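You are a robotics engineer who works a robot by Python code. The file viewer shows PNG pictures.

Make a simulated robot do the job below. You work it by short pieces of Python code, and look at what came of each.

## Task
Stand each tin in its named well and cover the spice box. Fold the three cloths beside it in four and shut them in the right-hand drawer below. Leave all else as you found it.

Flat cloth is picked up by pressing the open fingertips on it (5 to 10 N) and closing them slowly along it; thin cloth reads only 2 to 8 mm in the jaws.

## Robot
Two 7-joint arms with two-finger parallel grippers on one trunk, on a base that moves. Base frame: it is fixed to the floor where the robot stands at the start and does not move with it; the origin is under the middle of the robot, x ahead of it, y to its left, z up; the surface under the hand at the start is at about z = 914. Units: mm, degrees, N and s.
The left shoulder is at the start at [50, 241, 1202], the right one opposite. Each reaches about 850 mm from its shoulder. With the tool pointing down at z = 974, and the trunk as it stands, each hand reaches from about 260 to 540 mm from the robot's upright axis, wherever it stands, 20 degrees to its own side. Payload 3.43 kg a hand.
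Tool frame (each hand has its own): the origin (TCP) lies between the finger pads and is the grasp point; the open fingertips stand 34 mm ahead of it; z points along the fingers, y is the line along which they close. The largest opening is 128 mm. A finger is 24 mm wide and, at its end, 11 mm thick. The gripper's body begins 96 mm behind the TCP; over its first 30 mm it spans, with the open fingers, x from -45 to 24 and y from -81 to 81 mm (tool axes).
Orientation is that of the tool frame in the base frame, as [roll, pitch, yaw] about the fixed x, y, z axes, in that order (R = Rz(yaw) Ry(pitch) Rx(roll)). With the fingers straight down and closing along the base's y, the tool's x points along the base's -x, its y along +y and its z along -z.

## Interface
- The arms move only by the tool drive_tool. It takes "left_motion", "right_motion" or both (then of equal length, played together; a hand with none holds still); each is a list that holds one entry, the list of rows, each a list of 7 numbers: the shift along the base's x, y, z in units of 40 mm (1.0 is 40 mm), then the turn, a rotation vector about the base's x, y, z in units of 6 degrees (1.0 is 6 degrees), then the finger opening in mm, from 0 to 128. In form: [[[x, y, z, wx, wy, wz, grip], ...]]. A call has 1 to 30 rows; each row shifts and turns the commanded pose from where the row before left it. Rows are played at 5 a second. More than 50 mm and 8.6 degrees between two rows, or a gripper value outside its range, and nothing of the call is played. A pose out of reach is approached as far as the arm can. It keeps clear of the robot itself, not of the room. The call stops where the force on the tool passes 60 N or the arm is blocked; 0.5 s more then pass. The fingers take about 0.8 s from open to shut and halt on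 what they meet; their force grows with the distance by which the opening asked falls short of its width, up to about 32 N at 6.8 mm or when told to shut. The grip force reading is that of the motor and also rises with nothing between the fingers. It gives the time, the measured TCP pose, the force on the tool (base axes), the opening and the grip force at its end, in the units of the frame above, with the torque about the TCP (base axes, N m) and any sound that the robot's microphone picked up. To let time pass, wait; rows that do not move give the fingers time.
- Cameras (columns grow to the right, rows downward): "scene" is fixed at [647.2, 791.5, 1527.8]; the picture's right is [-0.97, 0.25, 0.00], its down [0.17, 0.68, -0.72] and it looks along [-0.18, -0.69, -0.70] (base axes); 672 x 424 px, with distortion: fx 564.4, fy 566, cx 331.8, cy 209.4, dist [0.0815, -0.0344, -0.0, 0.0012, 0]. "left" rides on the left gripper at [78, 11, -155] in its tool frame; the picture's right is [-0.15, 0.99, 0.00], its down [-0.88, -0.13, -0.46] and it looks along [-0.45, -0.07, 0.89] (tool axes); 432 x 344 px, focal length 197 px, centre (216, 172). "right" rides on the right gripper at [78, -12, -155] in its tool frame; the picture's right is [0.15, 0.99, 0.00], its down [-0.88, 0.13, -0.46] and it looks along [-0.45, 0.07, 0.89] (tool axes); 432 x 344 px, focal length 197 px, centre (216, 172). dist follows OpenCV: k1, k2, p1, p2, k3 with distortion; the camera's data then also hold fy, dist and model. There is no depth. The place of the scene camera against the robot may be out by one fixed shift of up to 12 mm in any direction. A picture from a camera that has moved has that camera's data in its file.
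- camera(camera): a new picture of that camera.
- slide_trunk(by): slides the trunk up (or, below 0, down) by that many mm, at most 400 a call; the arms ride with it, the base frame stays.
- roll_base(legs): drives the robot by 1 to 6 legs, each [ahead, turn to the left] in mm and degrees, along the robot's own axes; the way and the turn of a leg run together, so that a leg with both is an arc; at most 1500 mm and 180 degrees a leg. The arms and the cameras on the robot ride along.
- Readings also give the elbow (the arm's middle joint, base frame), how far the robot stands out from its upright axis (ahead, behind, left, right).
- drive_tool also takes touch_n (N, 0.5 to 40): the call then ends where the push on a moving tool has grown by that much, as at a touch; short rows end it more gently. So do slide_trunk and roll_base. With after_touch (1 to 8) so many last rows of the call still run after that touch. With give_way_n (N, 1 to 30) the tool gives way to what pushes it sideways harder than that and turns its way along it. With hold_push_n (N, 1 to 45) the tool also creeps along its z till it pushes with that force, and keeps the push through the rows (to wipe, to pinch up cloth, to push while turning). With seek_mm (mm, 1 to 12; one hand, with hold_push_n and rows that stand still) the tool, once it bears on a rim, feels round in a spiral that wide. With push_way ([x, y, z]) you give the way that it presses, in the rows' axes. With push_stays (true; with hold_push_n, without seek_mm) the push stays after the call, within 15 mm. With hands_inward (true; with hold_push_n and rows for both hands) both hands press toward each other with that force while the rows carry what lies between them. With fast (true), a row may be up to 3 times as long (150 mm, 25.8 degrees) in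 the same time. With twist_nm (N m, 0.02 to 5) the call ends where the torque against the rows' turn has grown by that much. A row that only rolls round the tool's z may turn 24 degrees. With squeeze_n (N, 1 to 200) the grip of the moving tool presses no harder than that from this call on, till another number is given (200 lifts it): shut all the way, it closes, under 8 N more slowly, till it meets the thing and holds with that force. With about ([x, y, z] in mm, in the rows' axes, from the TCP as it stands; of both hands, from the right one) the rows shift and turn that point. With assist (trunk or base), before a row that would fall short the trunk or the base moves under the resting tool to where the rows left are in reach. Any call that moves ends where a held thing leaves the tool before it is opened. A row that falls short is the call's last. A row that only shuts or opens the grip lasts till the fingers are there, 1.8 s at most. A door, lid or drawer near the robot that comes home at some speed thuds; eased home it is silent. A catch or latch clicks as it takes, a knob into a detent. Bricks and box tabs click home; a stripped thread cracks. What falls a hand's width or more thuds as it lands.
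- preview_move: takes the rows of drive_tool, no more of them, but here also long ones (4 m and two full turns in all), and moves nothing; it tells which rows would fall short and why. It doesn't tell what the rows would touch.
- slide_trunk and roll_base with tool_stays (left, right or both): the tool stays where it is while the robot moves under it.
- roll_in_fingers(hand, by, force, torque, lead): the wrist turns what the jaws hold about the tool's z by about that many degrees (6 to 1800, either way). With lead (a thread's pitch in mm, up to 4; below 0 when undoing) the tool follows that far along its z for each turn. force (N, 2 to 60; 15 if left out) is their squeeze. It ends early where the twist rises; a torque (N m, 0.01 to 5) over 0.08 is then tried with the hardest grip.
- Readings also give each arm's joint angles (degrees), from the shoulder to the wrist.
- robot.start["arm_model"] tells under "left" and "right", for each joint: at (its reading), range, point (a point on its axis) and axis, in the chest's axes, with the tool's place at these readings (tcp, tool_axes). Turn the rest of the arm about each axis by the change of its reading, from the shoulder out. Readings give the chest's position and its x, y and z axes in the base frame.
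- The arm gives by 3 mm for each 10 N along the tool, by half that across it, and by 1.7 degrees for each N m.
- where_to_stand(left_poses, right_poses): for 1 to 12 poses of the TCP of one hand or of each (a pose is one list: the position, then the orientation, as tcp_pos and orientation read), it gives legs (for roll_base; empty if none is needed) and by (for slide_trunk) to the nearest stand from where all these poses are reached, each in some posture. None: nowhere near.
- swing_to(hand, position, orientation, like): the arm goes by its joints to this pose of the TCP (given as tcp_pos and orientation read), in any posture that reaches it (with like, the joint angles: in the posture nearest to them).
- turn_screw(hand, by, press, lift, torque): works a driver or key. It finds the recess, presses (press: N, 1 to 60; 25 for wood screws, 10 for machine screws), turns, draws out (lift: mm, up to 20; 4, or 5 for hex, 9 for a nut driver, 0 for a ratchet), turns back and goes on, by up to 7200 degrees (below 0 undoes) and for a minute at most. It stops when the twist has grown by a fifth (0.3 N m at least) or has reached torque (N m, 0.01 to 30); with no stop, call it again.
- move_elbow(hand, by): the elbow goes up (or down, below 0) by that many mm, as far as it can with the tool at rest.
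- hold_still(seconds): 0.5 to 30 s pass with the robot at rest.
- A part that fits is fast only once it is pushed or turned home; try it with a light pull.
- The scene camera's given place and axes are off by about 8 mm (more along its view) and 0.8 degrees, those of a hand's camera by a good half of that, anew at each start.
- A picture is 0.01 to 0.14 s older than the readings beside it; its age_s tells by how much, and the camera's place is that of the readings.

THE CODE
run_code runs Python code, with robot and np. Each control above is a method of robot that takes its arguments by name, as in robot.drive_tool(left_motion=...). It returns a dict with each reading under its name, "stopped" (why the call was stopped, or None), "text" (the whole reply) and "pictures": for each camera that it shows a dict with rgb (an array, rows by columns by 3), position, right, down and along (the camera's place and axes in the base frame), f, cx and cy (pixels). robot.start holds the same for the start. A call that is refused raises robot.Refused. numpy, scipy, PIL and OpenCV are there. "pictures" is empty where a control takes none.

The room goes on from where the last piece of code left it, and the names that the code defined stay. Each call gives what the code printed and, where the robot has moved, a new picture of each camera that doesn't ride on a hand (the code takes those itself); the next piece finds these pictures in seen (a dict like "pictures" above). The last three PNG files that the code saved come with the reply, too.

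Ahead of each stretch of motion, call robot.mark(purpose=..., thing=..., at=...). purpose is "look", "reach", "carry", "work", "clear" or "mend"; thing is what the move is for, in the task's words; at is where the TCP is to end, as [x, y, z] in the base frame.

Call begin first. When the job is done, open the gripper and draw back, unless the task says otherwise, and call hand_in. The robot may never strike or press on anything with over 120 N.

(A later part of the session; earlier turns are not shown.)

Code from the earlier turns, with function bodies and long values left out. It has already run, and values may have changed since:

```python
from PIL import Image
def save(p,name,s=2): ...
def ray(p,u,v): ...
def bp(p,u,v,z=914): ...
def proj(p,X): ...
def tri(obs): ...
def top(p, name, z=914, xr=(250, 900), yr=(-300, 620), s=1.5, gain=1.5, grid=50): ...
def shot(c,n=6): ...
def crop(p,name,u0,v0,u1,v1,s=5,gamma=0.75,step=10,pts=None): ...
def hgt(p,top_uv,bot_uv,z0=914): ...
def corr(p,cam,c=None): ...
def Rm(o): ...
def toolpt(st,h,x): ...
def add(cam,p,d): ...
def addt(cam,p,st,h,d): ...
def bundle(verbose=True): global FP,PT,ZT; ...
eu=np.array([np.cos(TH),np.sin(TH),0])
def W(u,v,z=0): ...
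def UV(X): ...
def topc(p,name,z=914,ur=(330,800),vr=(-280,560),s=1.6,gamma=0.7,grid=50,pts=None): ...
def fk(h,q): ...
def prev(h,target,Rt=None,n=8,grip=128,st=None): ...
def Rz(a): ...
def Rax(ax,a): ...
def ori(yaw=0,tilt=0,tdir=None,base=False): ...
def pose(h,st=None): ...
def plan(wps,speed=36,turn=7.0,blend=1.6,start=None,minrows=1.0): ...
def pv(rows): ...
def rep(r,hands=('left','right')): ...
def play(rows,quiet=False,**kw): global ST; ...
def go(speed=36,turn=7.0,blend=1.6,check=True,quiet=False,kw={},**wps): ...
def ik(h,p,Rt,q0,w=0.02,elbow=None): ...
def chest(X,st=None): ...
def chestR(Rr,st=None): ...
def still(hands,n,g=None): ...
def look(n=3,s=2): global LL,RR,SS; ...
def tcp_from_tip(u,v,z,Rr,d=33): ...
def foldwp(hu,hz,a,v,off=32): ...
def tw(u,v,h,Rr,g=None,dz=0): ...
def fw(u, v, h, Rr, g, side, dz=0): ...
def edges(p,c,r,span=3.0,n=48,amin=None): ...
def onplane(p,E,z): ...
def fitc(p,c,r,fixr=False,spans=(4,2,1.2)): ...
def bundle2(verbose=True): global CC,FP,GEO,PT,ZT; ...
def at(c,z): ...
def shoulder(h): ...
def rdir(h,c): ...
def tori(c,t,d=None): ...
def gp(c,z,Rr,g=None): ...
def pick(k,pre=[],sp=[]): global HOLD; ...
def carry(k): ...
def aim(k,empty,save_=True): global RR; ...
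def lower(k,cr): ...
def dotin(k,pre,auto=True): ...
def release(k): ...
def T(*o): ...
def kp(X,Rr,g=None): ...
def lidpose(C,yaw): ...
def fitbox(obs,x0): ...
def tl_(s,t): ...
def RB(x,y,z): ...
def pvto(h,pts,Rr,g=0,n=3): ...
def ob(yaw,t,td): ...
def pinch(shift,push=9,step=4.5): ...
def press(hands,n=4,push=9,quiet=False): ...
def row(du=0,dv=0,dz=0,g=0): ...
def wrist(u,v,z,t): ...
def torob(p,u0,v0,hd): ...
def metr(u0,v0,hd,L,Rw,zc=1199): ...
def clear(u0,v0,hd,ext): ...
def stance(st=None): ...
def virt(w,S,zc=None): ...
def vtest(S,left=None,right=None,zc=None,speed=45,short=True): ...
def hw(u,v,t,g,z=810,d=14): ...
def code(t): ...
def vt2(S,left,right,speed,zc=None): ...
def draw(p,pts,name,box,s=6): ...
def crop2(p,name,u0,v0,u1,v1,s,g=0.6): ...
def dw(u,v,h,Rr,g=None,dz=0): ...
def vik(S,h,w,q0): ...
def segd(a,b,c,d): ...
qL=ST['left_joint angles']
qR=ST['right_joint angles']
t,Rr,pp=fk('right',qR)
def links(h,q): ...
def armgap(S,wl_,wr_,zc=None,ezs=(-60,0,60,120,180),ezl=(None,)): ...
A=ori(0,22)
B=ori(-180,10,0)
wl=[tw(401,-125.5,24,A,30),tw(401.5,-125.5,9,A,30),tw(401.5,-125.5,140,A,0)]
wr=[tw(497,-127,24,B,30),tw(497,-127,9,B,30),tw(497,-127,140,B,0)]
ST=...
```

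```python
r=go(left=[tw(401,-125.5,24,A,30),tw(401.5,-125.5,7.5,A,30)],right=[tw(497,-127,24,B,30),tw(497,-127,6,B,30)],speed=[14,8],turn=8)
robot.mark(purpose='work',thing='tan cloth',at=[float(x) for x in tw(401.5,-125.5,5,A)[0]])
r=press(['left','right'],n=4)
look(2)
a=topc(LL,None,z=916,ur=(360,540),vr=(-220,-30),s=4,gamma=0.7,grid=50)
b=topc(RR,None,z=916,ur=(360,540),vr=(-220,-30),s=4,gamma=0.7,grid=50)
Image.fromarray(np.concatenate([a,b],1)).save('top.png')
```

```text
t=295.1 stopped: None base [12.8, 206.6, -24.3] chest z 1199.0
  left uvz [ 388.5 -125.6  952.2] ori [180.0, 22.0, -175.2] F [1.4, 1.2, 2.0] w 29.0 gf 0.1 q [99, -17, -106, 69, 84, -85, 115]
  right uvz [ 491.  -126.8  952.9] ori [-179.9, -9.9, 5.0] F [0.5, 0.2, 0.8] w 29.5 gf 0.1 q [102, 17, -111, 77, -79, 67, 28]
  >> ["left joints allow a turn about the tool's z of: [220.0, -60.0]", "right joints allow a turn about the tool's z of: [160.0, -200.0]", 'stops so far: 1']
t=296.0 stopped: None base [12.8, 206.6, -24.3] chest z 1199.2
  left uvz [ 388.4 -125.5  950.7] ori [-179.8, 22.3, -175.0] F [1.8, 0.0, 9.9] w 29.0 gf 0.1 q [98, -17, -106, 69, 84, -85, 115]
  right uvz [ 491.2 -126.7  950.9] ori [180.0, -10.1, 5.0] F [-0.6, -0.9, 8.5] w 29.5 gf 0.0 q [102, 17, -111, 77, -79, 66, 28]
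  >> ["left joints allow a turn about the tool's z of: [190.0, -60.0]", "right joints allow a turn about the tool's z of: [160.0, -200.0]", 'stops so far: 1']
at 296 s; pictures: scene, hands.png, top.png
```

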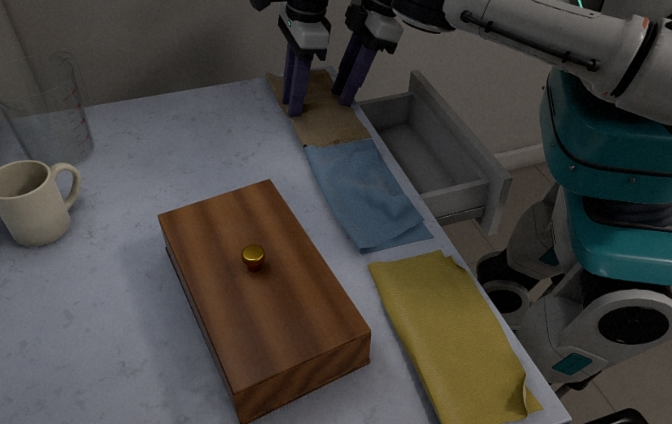

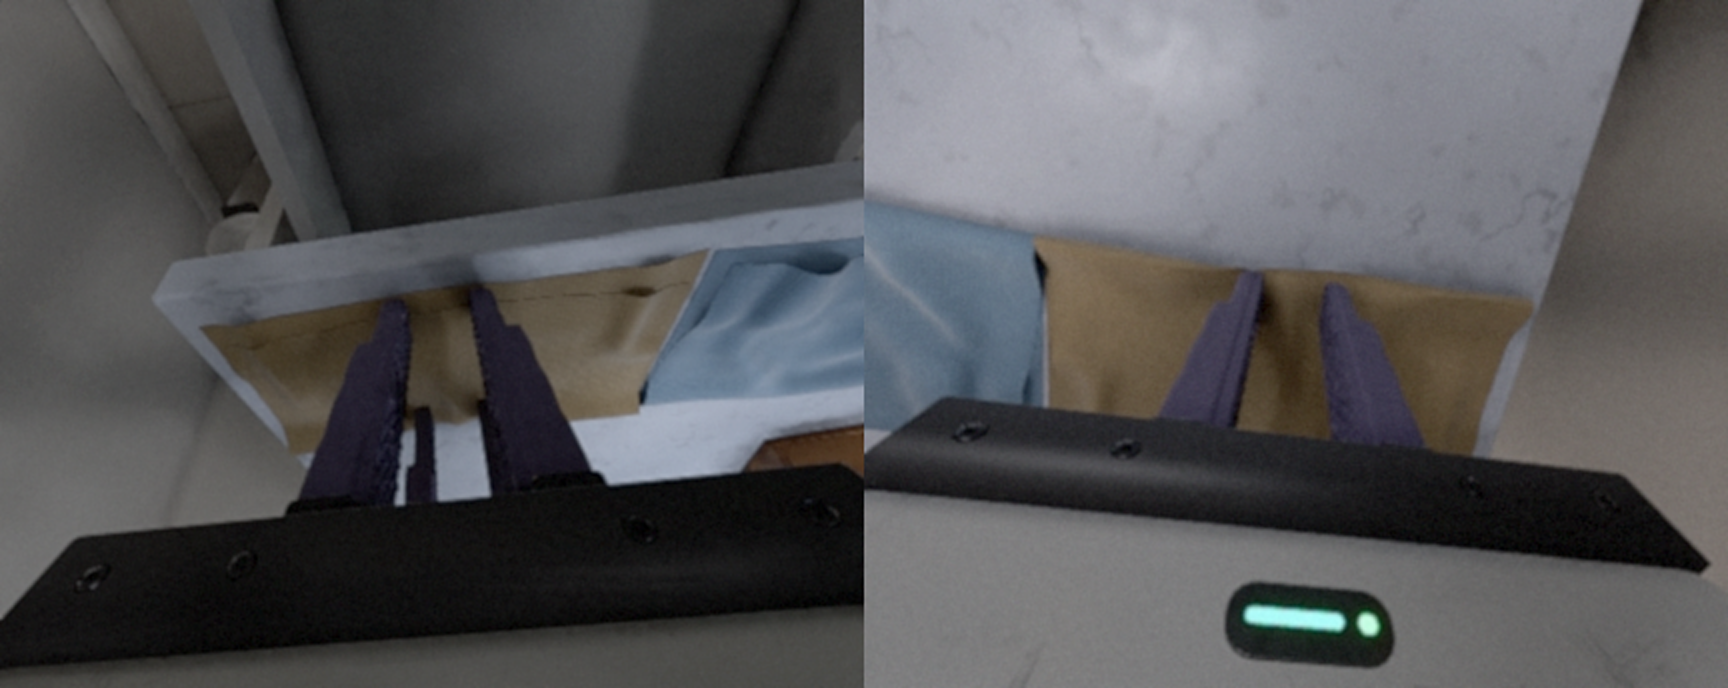

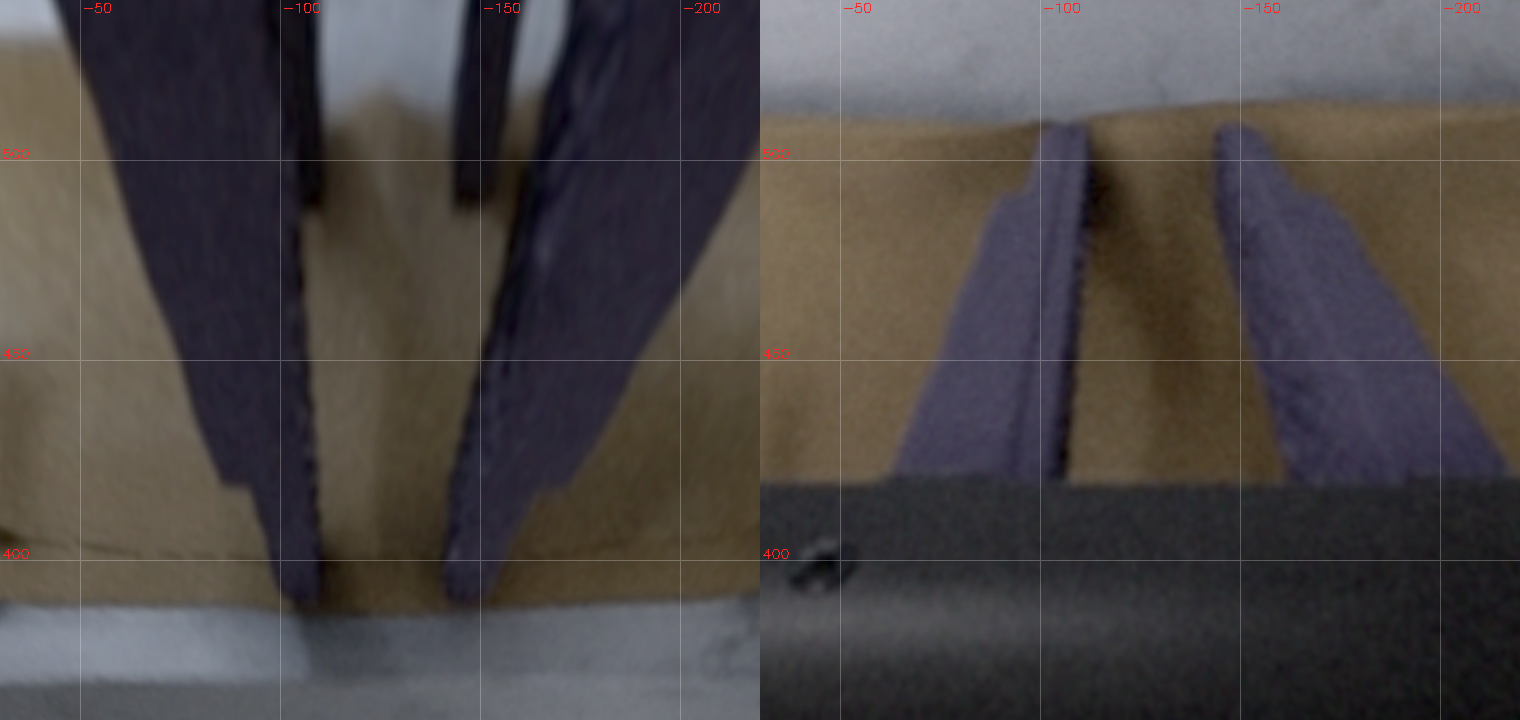

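```python
r=pinch({'left':1.0*eu,'right':-0.6*eu})
look(2)
crop2(SS,'a.png',250,40,400,170,7,0.7)
```

```text
t=303.6 stopped: None base [12.8, 206.6, -24.3] chest z 1199.0
  left uvz [ 388.8 -125.4  950.7] ori [-179.7, 22.0, -174.6] F [0.7, 1.0, 9.3] w 3.8 gf 4.9 q [98, -17, -106, 69, 84, -85, 116]
  right uvz [ 491.  -126.2  950.9] ori [180.0, -10.2, 4.9] F [0.6, -1.0, 8.5] w 3.2 gf 5.5 q [102, 17, -111, 77, -80, 66, 28]
  >> ["left joints allow a turn about the tool's z of: [200.0, -60.0]", "right joints allow a turn about the tool's z of: [160.0, -200.0]", 'stops so far: 1']
at 304 s; pictures: scene, hands.png, a.png
```

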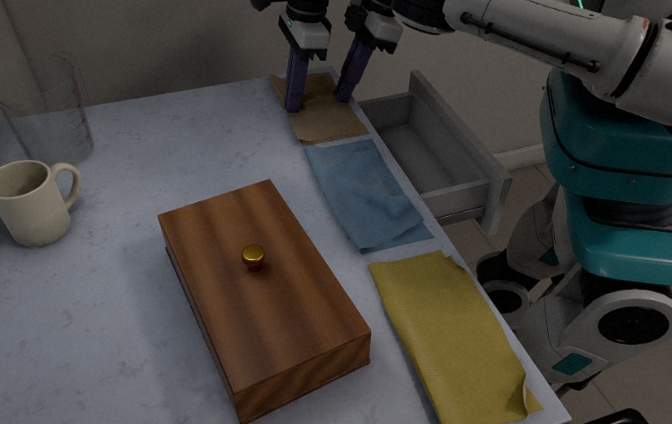

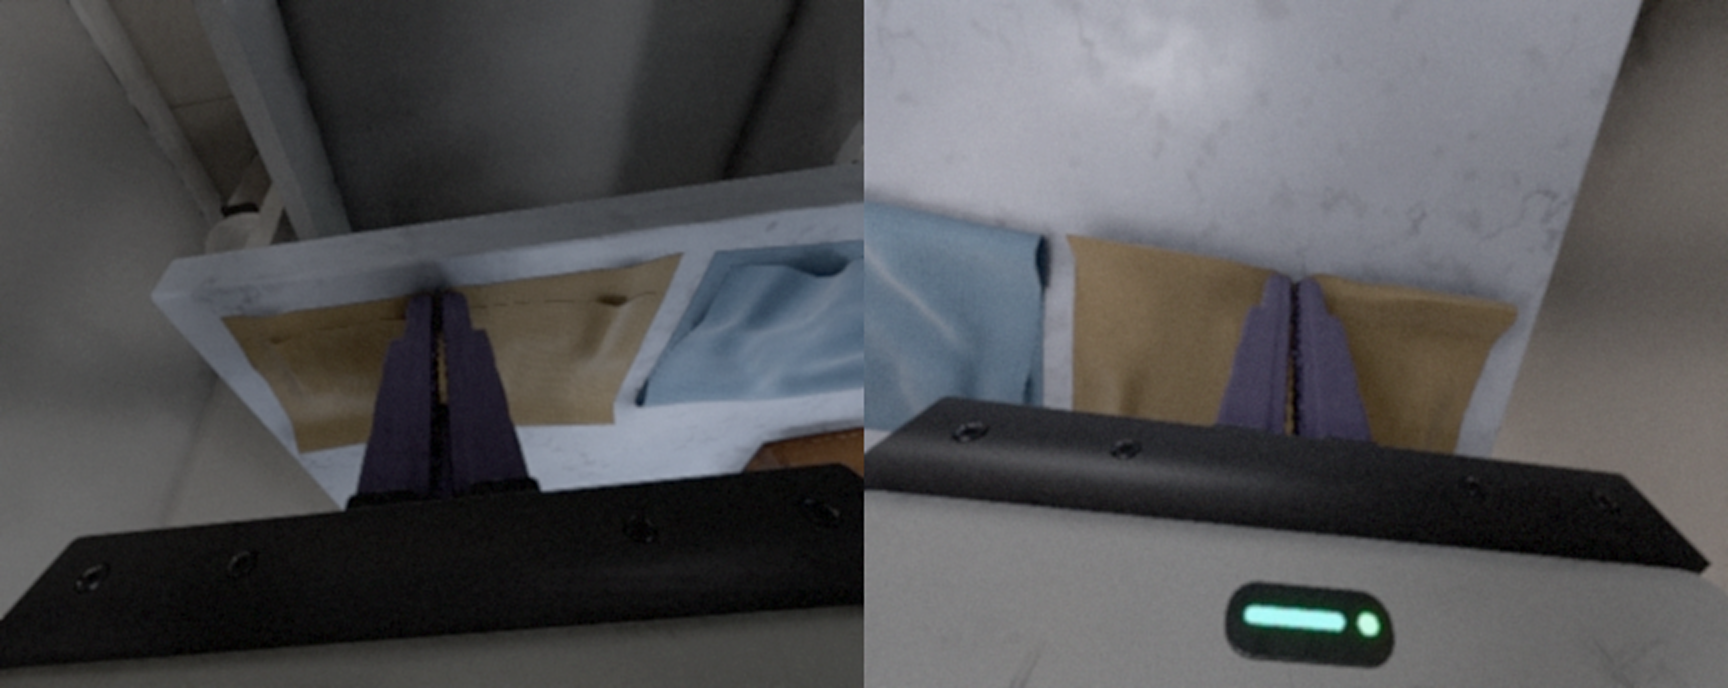

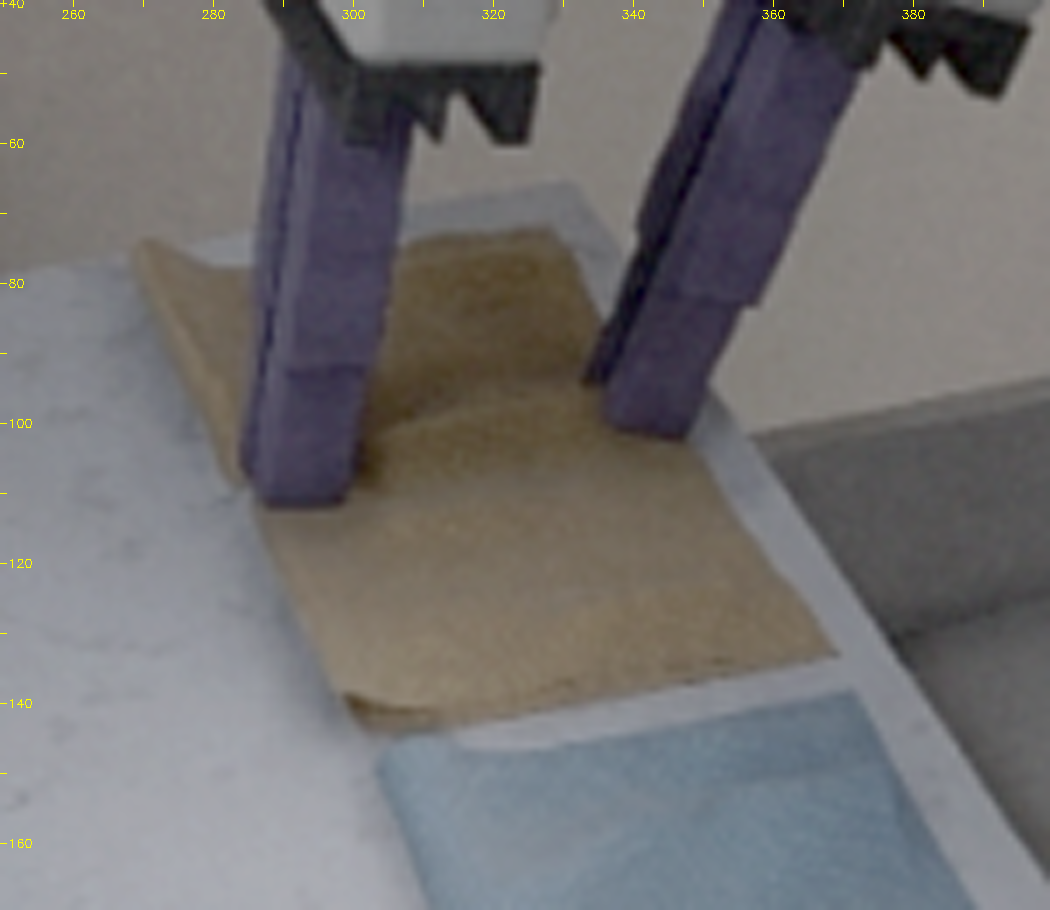

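```python
robot.mark(purpose='work',thing='tan cloth',at=[float(x) for x in tw(401.5,-120,140,A)[0]])
r=go(left=[tw(401.5,-125.5,52,A,0,dz=4)],right=[tw(497,-126.5,50,B,0,dz=4)],speed=13,blend=1.0)
look(2)
crop2(SS,'a.png',250,20,420,170,7,0.7)
```

```text
t=305.4 stopped: None base [12.8, 206.6, -24.3] chest z 1199.0
  left uvz [ 389.7 -125.4  995.8] ori [179.6, 22.0, -175.4] F [1.7, 0.1, -1.3] w 3.2 gf 5.1 q [102, -16, -102, 69, 86, -89, 113]
  right uvz [ 490.4 -127.6  995. ] ori [180.0, -9.8, 4.9] F [1.3, 1.1, -1.5] w 2.0 gf 31.8 q [105, 17, -109, 77, -77, 71, 27]
  >> ["left joints allow a turn about the tool's z of: [280.0, -60.0]", "right joints allow a turn about the tool's z of: [150.0, -200.0]", 'stops so far: 1']
at 305 s; pictures: scene, hands.png, a.png
```

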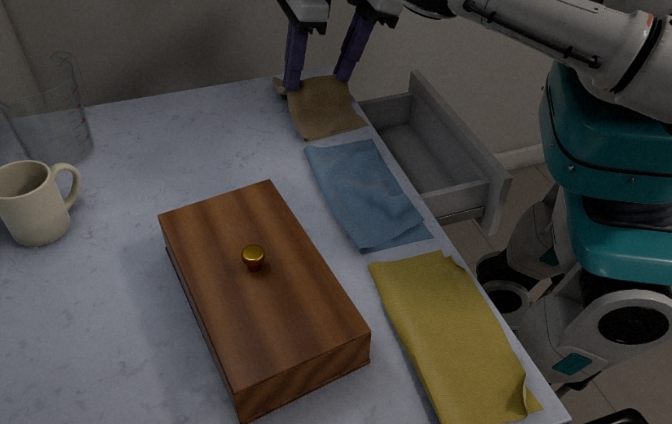

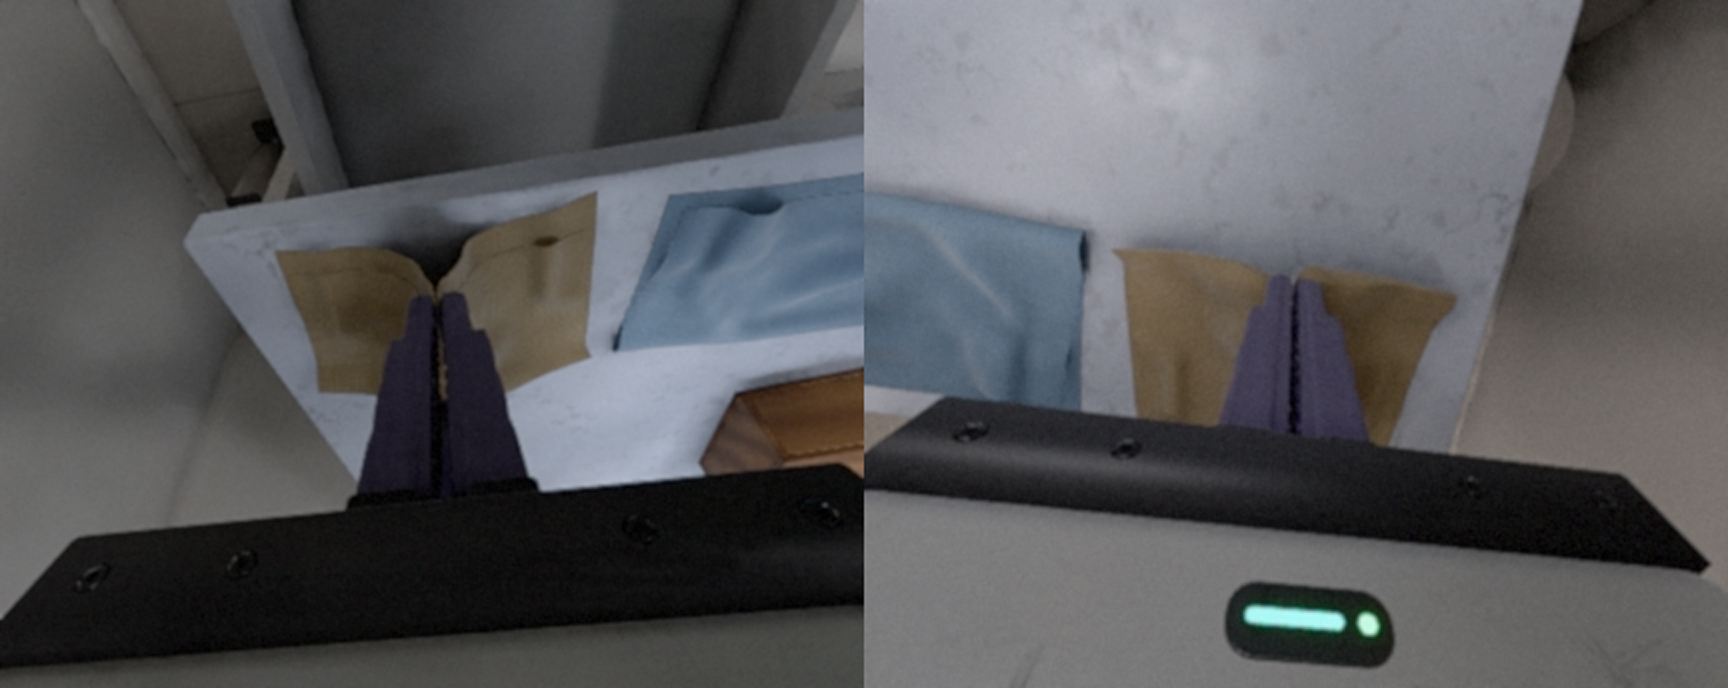

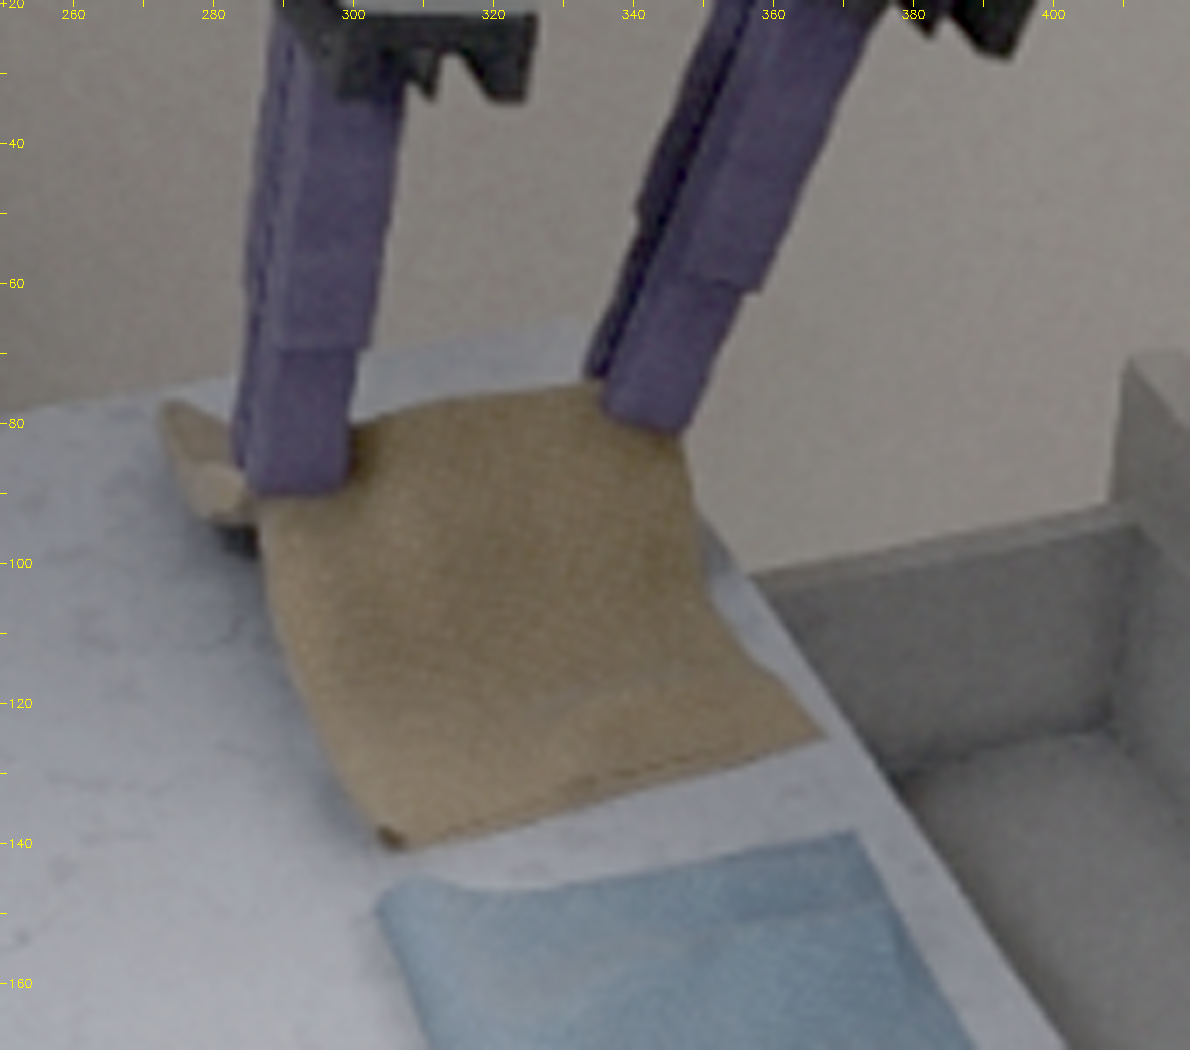

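```python
for tl,tr,du,dv in [(22,10,0,0),(20,7,-10,10),(20,7,-25,15)]:
    wl=[tw(401.5+du*0.3,-125.5+dv*0.3,110,ori(0,(22+tl)/2),0),tw(401.5+du,-125.5+dv,140,ori(0,tl),0)]
    wr=[tw(496+du*0.3,-126.5+dv*0.3,108,ori(-180,(10+tr)/2,0),0),tw(496+du,-126.5+dv,138,ori(-180,tr,0),0)]
    t=pv(plan({'left':wl,'right':wr},speed=16,blend=1.0)); print(t[:200])
    if 'every' in t and du<0: break
r=go(left=wl,right=wr,speed=16,blend=1.0)
look(2)
crop2(SS,'a.png',250,0,420,150,7,0.7)
```

```text
left hand would fall short: row 3, 5 (row 3: the arm would meet the other arm; short by 8.0 mm and 0.0 degrees; no clear posture reaches the last pose from here; it does with the base 100.0 mm ahead a
left hand would fall short: row 4, 6 (row 4: the arm would meet the other arm; short by 10.0 mm and 0.0 degrees; no clear posture reaches the last pose from here; it does with the base 100.0 mm ahead 
left hand would fall short: row 4 (row 4: the arm would meet the other arm; short by 8.0 mm and 0.0 degrees; no clear posture reaches the last pose from here; it does with the base 100.0 mm ahead and 
Traceback (most recent call last):
  File "code100", line 6, in <module>
    r=go(left=wl,right=wr,speed=16,blend=1.0)
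  File "code9", line 72, in go
    if 'every row is in reach' not in t: raise RuntimeError(t)
                                         ^^^^^^^^^^^^^^^^^^^^^
RuntimeError: left hand would fall short: row 4 (row 4: the arm would meet the other arm; short by 8.0 mm and 0.0 degrees; no clear posture reaches the last pose from here; it does with the base 100.0 mm ahead and 0.0 to the left; it does with the tool turned by [-14.0, -1.0, -5.0] degrees about the base axes; with assist the robot looks for a place from which the rows are in reach)
at 305 s; pictures: scene
```

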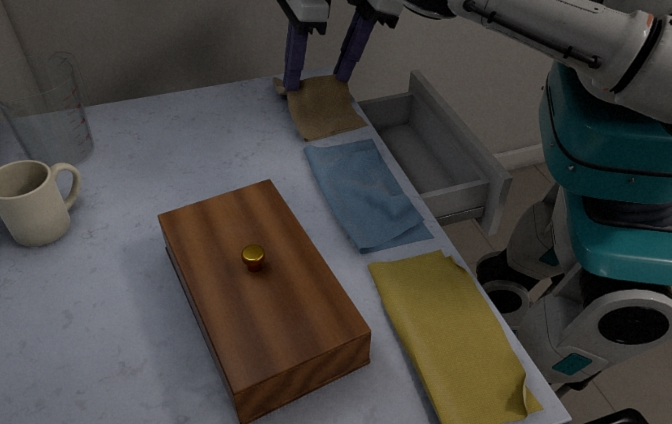

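```python
print(UV(ST['right_elbow']),UV(ST['left_elbow']))
e1,w1,t1=links('left',ST['left_joint angles']); e2,w2,t2=links('right',ST['right_joint angles']); print(segd(e2,w2,w1,t1),segd(e2,w2,e1,w1))
for sp in (6,9,12):
  for tl,tr,du,dv in [(22,10,0,0),(22,7,0,0),(22,7,-15,20),(22,5,-10,35)]:
    wl=[tw(401.5+du*0.5,-125.5+dv*0.5,105,ori(0,(22+tl)/2),0),tw(401.5+du,-125.5+dv,135,ori(0,tl),0)]
    wr=[tw(496+du*0.5,-126.5+dv*0.5,103,ori(-180,(10+2*tr)/3,0),0),tw(496+du,-126.5+dv,133,ori(-180,tr,0),0)]
    t=pv(plan({'left':wl,'right':wr},speed=sp,blend=1.0)); print(sp,tl,tr,du,dv,t[:110])
```

```text
[ 174.6 -240.2 1273. ] [ 392.3  157.2 1257. ]
(np.float64(66.70881589879504), np.float64(0.5641025641025641), np.float64(0.0)) (np.float64(66.70881589879502), np.float64(0.5641025641025641), np.float64(1.0))
6 22 10 0 0 every row is in reach
6 22 7 0 0 every row is in reach
6 22 7 -15 20 every row is in reach
6 22 5 -10 35 every row is in reach
9 22 10 0 0 left hand would fall short: row 6, 7, 8, 9, 10 (row 6: the arm would meet the other arm; short by 3.0 mm and 0
9 22 7 0 0 left hand would fall short: row 6, 7, 8, 9, 10 (row 6: the arm would meet the other arm; short by 3.0 mm and 0
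9 22 7 -15 20 every row is in reach
9 22 5 -10 35 every row is in reach
12 22 10 0 0 left hand would fall short: row 5, 6, 7, 8 (row 5: the arm would meet the other arm; short by 4.0 mm and 0.0 d
12 22 7 0 0 left hand would fall short: row 6, 7, 8 (row 6: the arm would meet the other arm; short by 4.0 mm and 0.0 degr
12 22 7 -15 20 every row is in reach
12 22 5 -10 35 every row is in reach
at 305 s; pictures: scene
```

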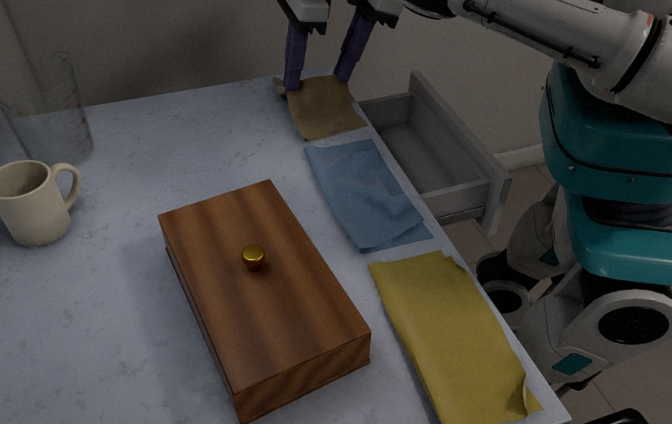

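```python
tl,tr,du,dv=22,7,-18,22
wl=[tw(401.5+du*0.5,-125.5+dv*0.5,105,ori(0,22),0),tw(401.5+du,-125.5+dv,135,ori(0,tl),0)]
wr=[tw(496+du*0.5,-126.5+dv*0.5,103,ori(-180,8,0),0),tw(496+du,-126+dv,133,ori(-180,tr,0),0)]
r=go(left=wl,right=wr,speed=11,blend=1.0)
look(2)
crop2(SS,'a.png',250,0,420,150,7,0.7)
```

```text
t=307.9 stopped: None base [12.8, 206.6, -24.3] chest z 1199.7
  left uvz [ 371.3 -103.9 1079.5] ori [179.8, 22.0, -174.9] F [2.5, 0.8, -1.4] w 3.2 gf 5.2 q [111, -13, -94, 74, 92, -97, 114]
  right uvz [ 474.7 -103.7 1079.6] ori [-180.0, -7.0, 5.3] F [0.9, -0.4, -1.1] w 2.0 gf 32.1 q [113, 16, -104, 75, -70, 82, 28]
  >> ["left joints allow a turn about the tool's z of: [170.0, -50.0]", "right joints allow a turn about the tool's z of: [160.0, -200.0]", 'stops so far: 1']
at 308 s; pictures: scene, hands.png, a.png
```

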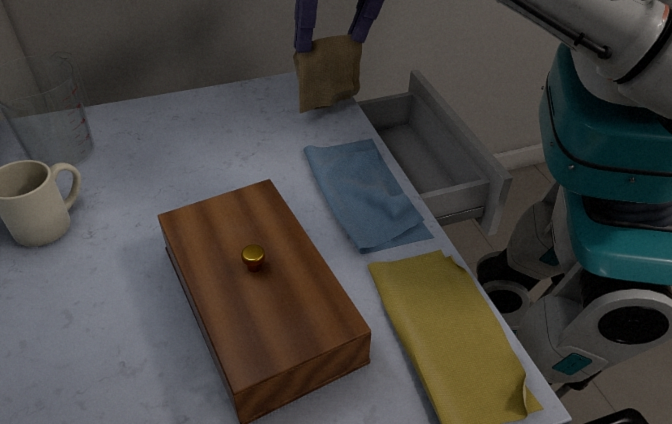

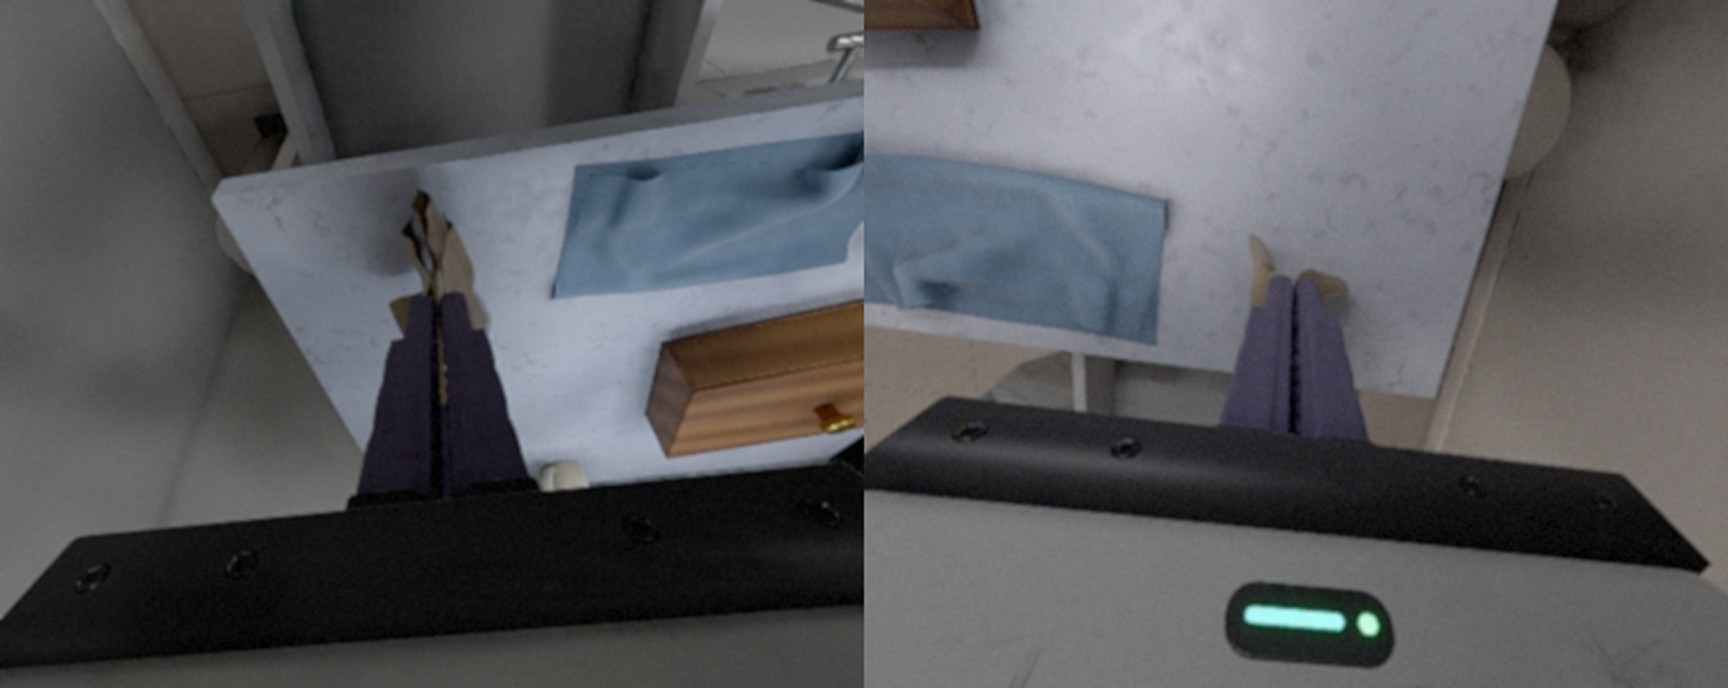

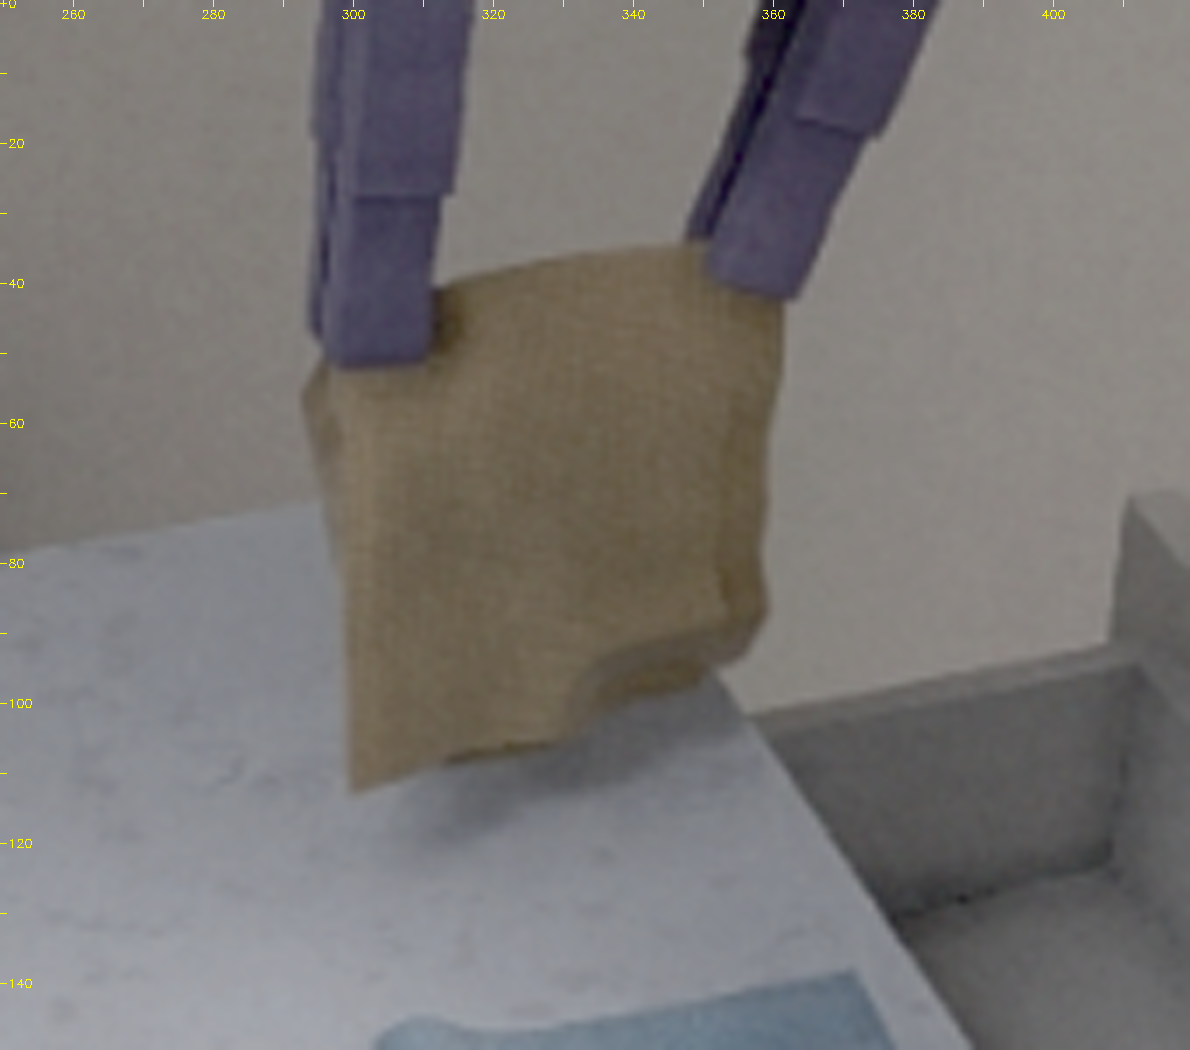

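```python
print(T((SS,299.8,112.8),(RR,194.5,118.5)),T((SS,299.8,112.8),(LL,242,164)))
print(T((SS,359,87),(LL,210.5,95.5)))
print(T((RR,(1347-864)/2,292/2),(LL,392/2,303/2)))
crop2(LL,'a.png',175,80,265,200,9,0.6); crop2(RR,'b.png',175,105,255,170,9,0.6)
```

```text
(array([495.3, -75.7, 940.9]), [0.7, 0.7]) (array([500. , -68.7, 950.4]), [4.6, 4.6])
(array([ 371.1, -106.6,  949.7]), [0.1, 0.1])
(array([ 466.6, -148.6,  945.4]), [3.4, 3.4])
at 308 s; pictures: a.png, b.png
```

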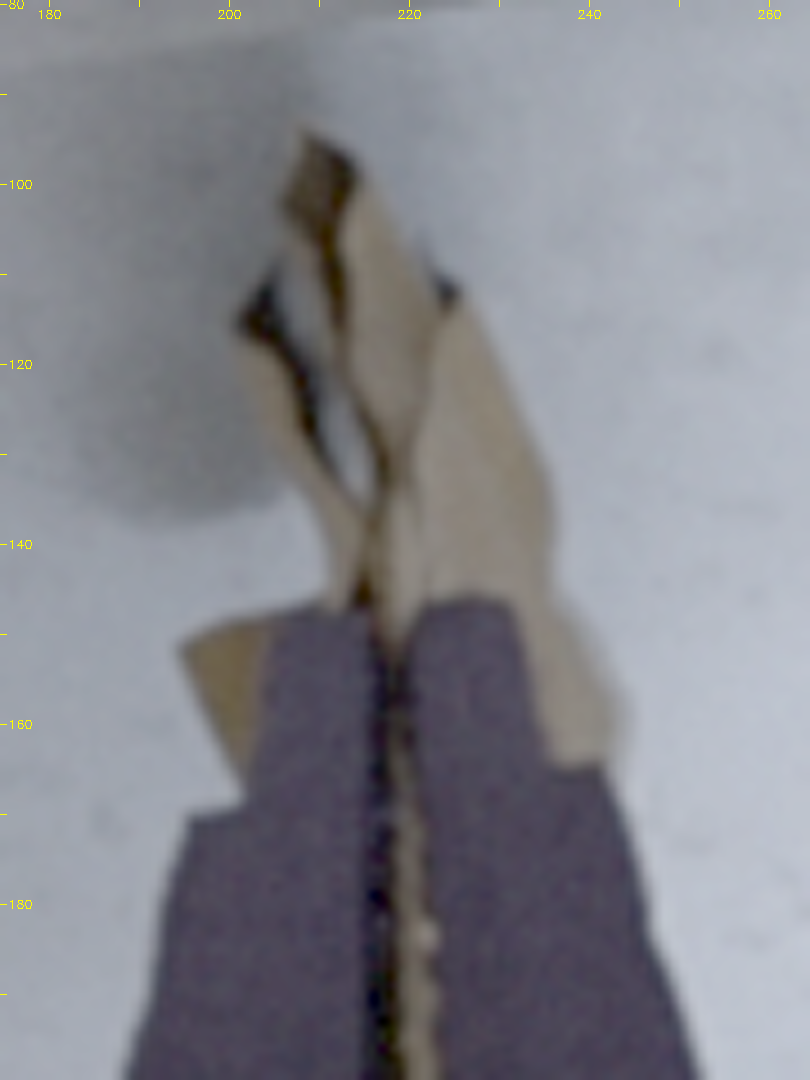

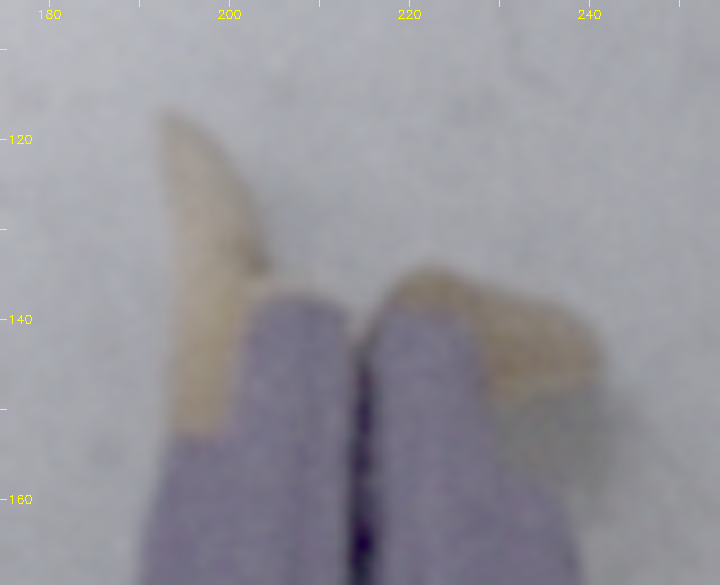

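```python
def oL(t,ph): return Rax(eu,ph)@ori(0,t)
def oR(t,ph): return Rax(eu,ph)@ori(-180,t,0)
def pair(uL,v,h,tl,tr,ph,g=0,gap=95,dz=0,dvR=0):
    return dw(uL,v,h+1,oL(tl,ph),g,dz),dw(uL+gap,v+dvR,h,oR(tr,ph),g,dz)
def two(ps): return dict(left=[p[0] for p in ps],right=[p[1] for p in ps])
qL=ST['left_joint angles']; qR=ST['right_joint angles']
ps=[pair(320,-98,268,19,6,-8),pair(250,-98,250,14,4,-20),pair(246,-105,125,12,2,-32)]
lay=[pair(246,-135,104,12,2,-34),pair(246,-115,85,11,2,-30),pair(246,-50,8,8,0,-14)]
for p in ps+lay: print(armgap(stance(),*p,ezs=(0,60,120)))
print(pv(plan(two(ps),speed=22,turn=5))); print(pv(plan(two(ps+lay),speed=22,turn=5)))
```

```text
1:87 60:93 120:93  yL=-133 j2L=-10
24:90 60:90 120:90  yL=-109 j2L=-9
0:77 60:77 119:77  yL=-69 j2L=-5
0:84 60:84 119:84  yL=-89 j2L=-7
0:83 60:83 119:83  yL=-82 j2L=-6
0:89 59:89 104:86  yL=-77 j2L=-6
every row is in reach
every row is in reach
at 309 s; pictures: scene
```

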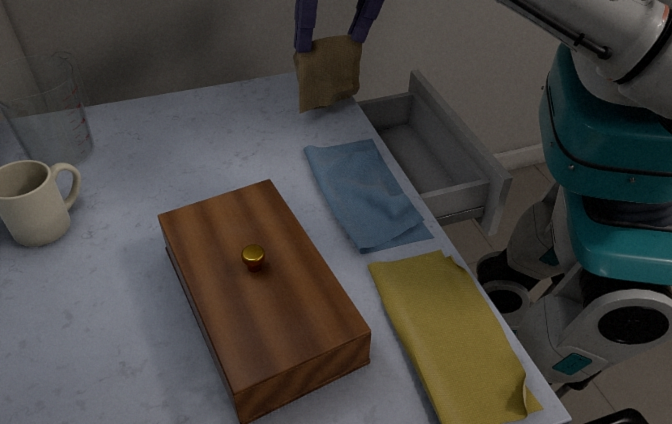

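```python
robot.mark(purpose='carry',thing='tan cloth',at=[float(x) for x in lay[-1][0][0]])
r=go(**two(ps),speed=22,turn=5)
look(3)
crop2(SS,'a.png',345,20,520,220,6,0.6)
```

```text
t=312.7 stopped: None base [12.8, 206.6, -24.3] chest z 1197.7
  left uvz [238.6 -87.6 929.1] ori [-147.2, 10.0, -168.7] F [1.8, 2.6, 0.1] w 3.2 gf 4.1 q [91, -6, -105, 115, 49, -74, 163]
  right uvz [339.7 -87.5 928.7] ori [147.9, -1.5, 5.8] F [0.4, -0.3, 0.8] w 2.0 gf 32.3 q [112, 3, -124, 108, -91, 82, 70]
  >> ["left joints allow a turn about the tool's z of: [100.0, 0.0]", "right joints allow a turn about the tool's z of: [100.0, -240.0]", 'stops so far: 1']
at 313 s; pictures: scene, hands.png, a.png
```

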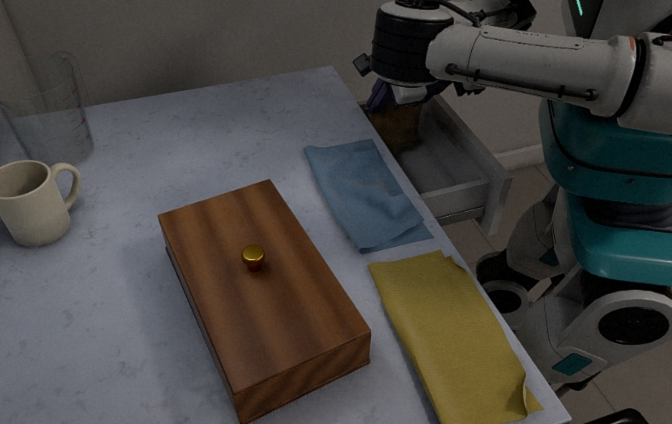

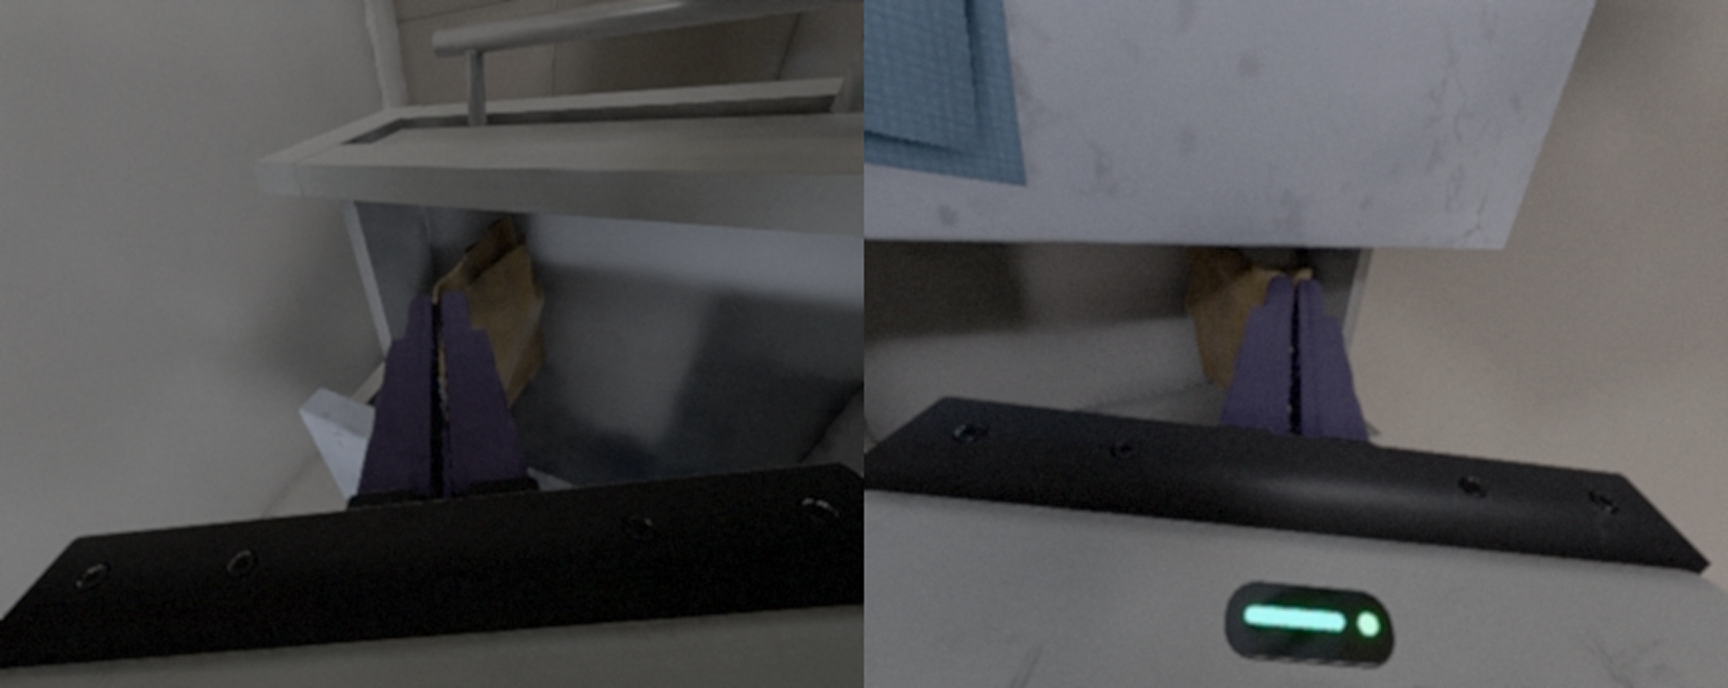

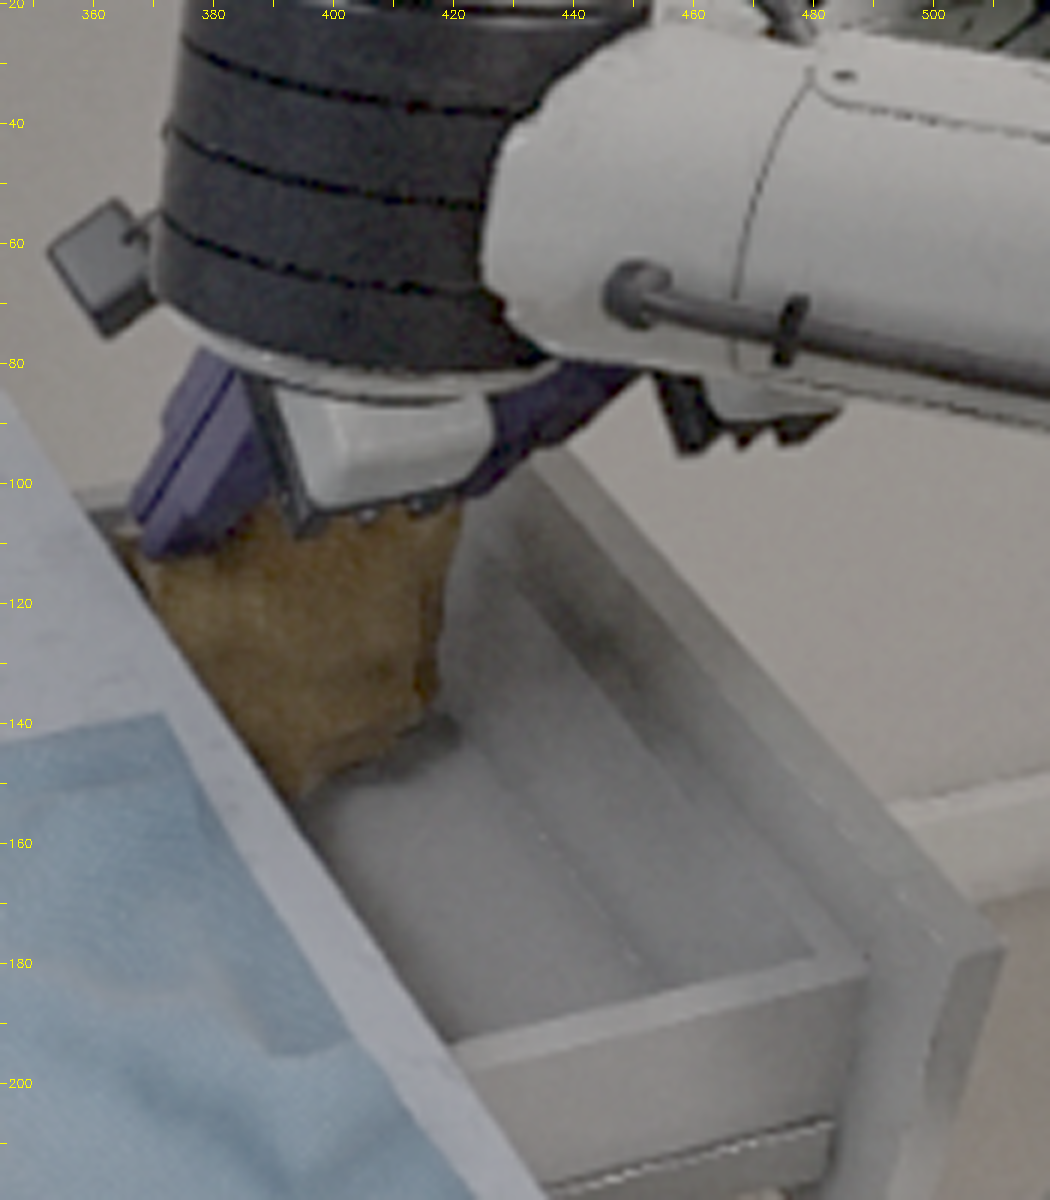

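```python
crop2(LL,'a.png',195,95,295,215,9,0.5); crop2(RR,'b.png',145,110,255,205,9,0.5)
print('near corner',T((SS,417.5,137),(LL,253,109)))
print('mid bulge',T((SS,395,152),(LL,271,148)),T((LL,271,148),(RR,162,150)))
def onplane(p,x,y,u=None,v=None):
    a=UV(bp(p,x,y,800)); b=UV(bp(p,x,y,780)); k=0 if u is not None else 1; t=((u if u is not None else v)-a[k])/(b[k]-a[k]); return a+t*(b-a)
print('L near corner',onplane(LL,253,109,u=233),onplane(LL,262,121,u=246))
print('L far corner',onplane(LL,272,182,u=355),onplane(LL,272,182,u=345))
print('R far edge',onplane(RR,164,125,u=350),onplane(RR,162,150,u=295))
```

```text
near corner (array([ 235.8, -107.9,  804.1]), [2.3, 2.3])
mid bulge (array([295.2, -85.9, 796.2]), [1.7, 1.7]) (array([300.5, -90. , 790.9]), [0.9, 0.9])
L near corner [ 233.  -106.   813.7] [246.  -93.5 816.5]
L far corner [355.  -81.5 803.1] [345.  -78.4 813.4]
R far edge [350.  -75.7 838.3] [295.  -95.8 777.4]
at 313 s; pictures: a.png, b.png
```

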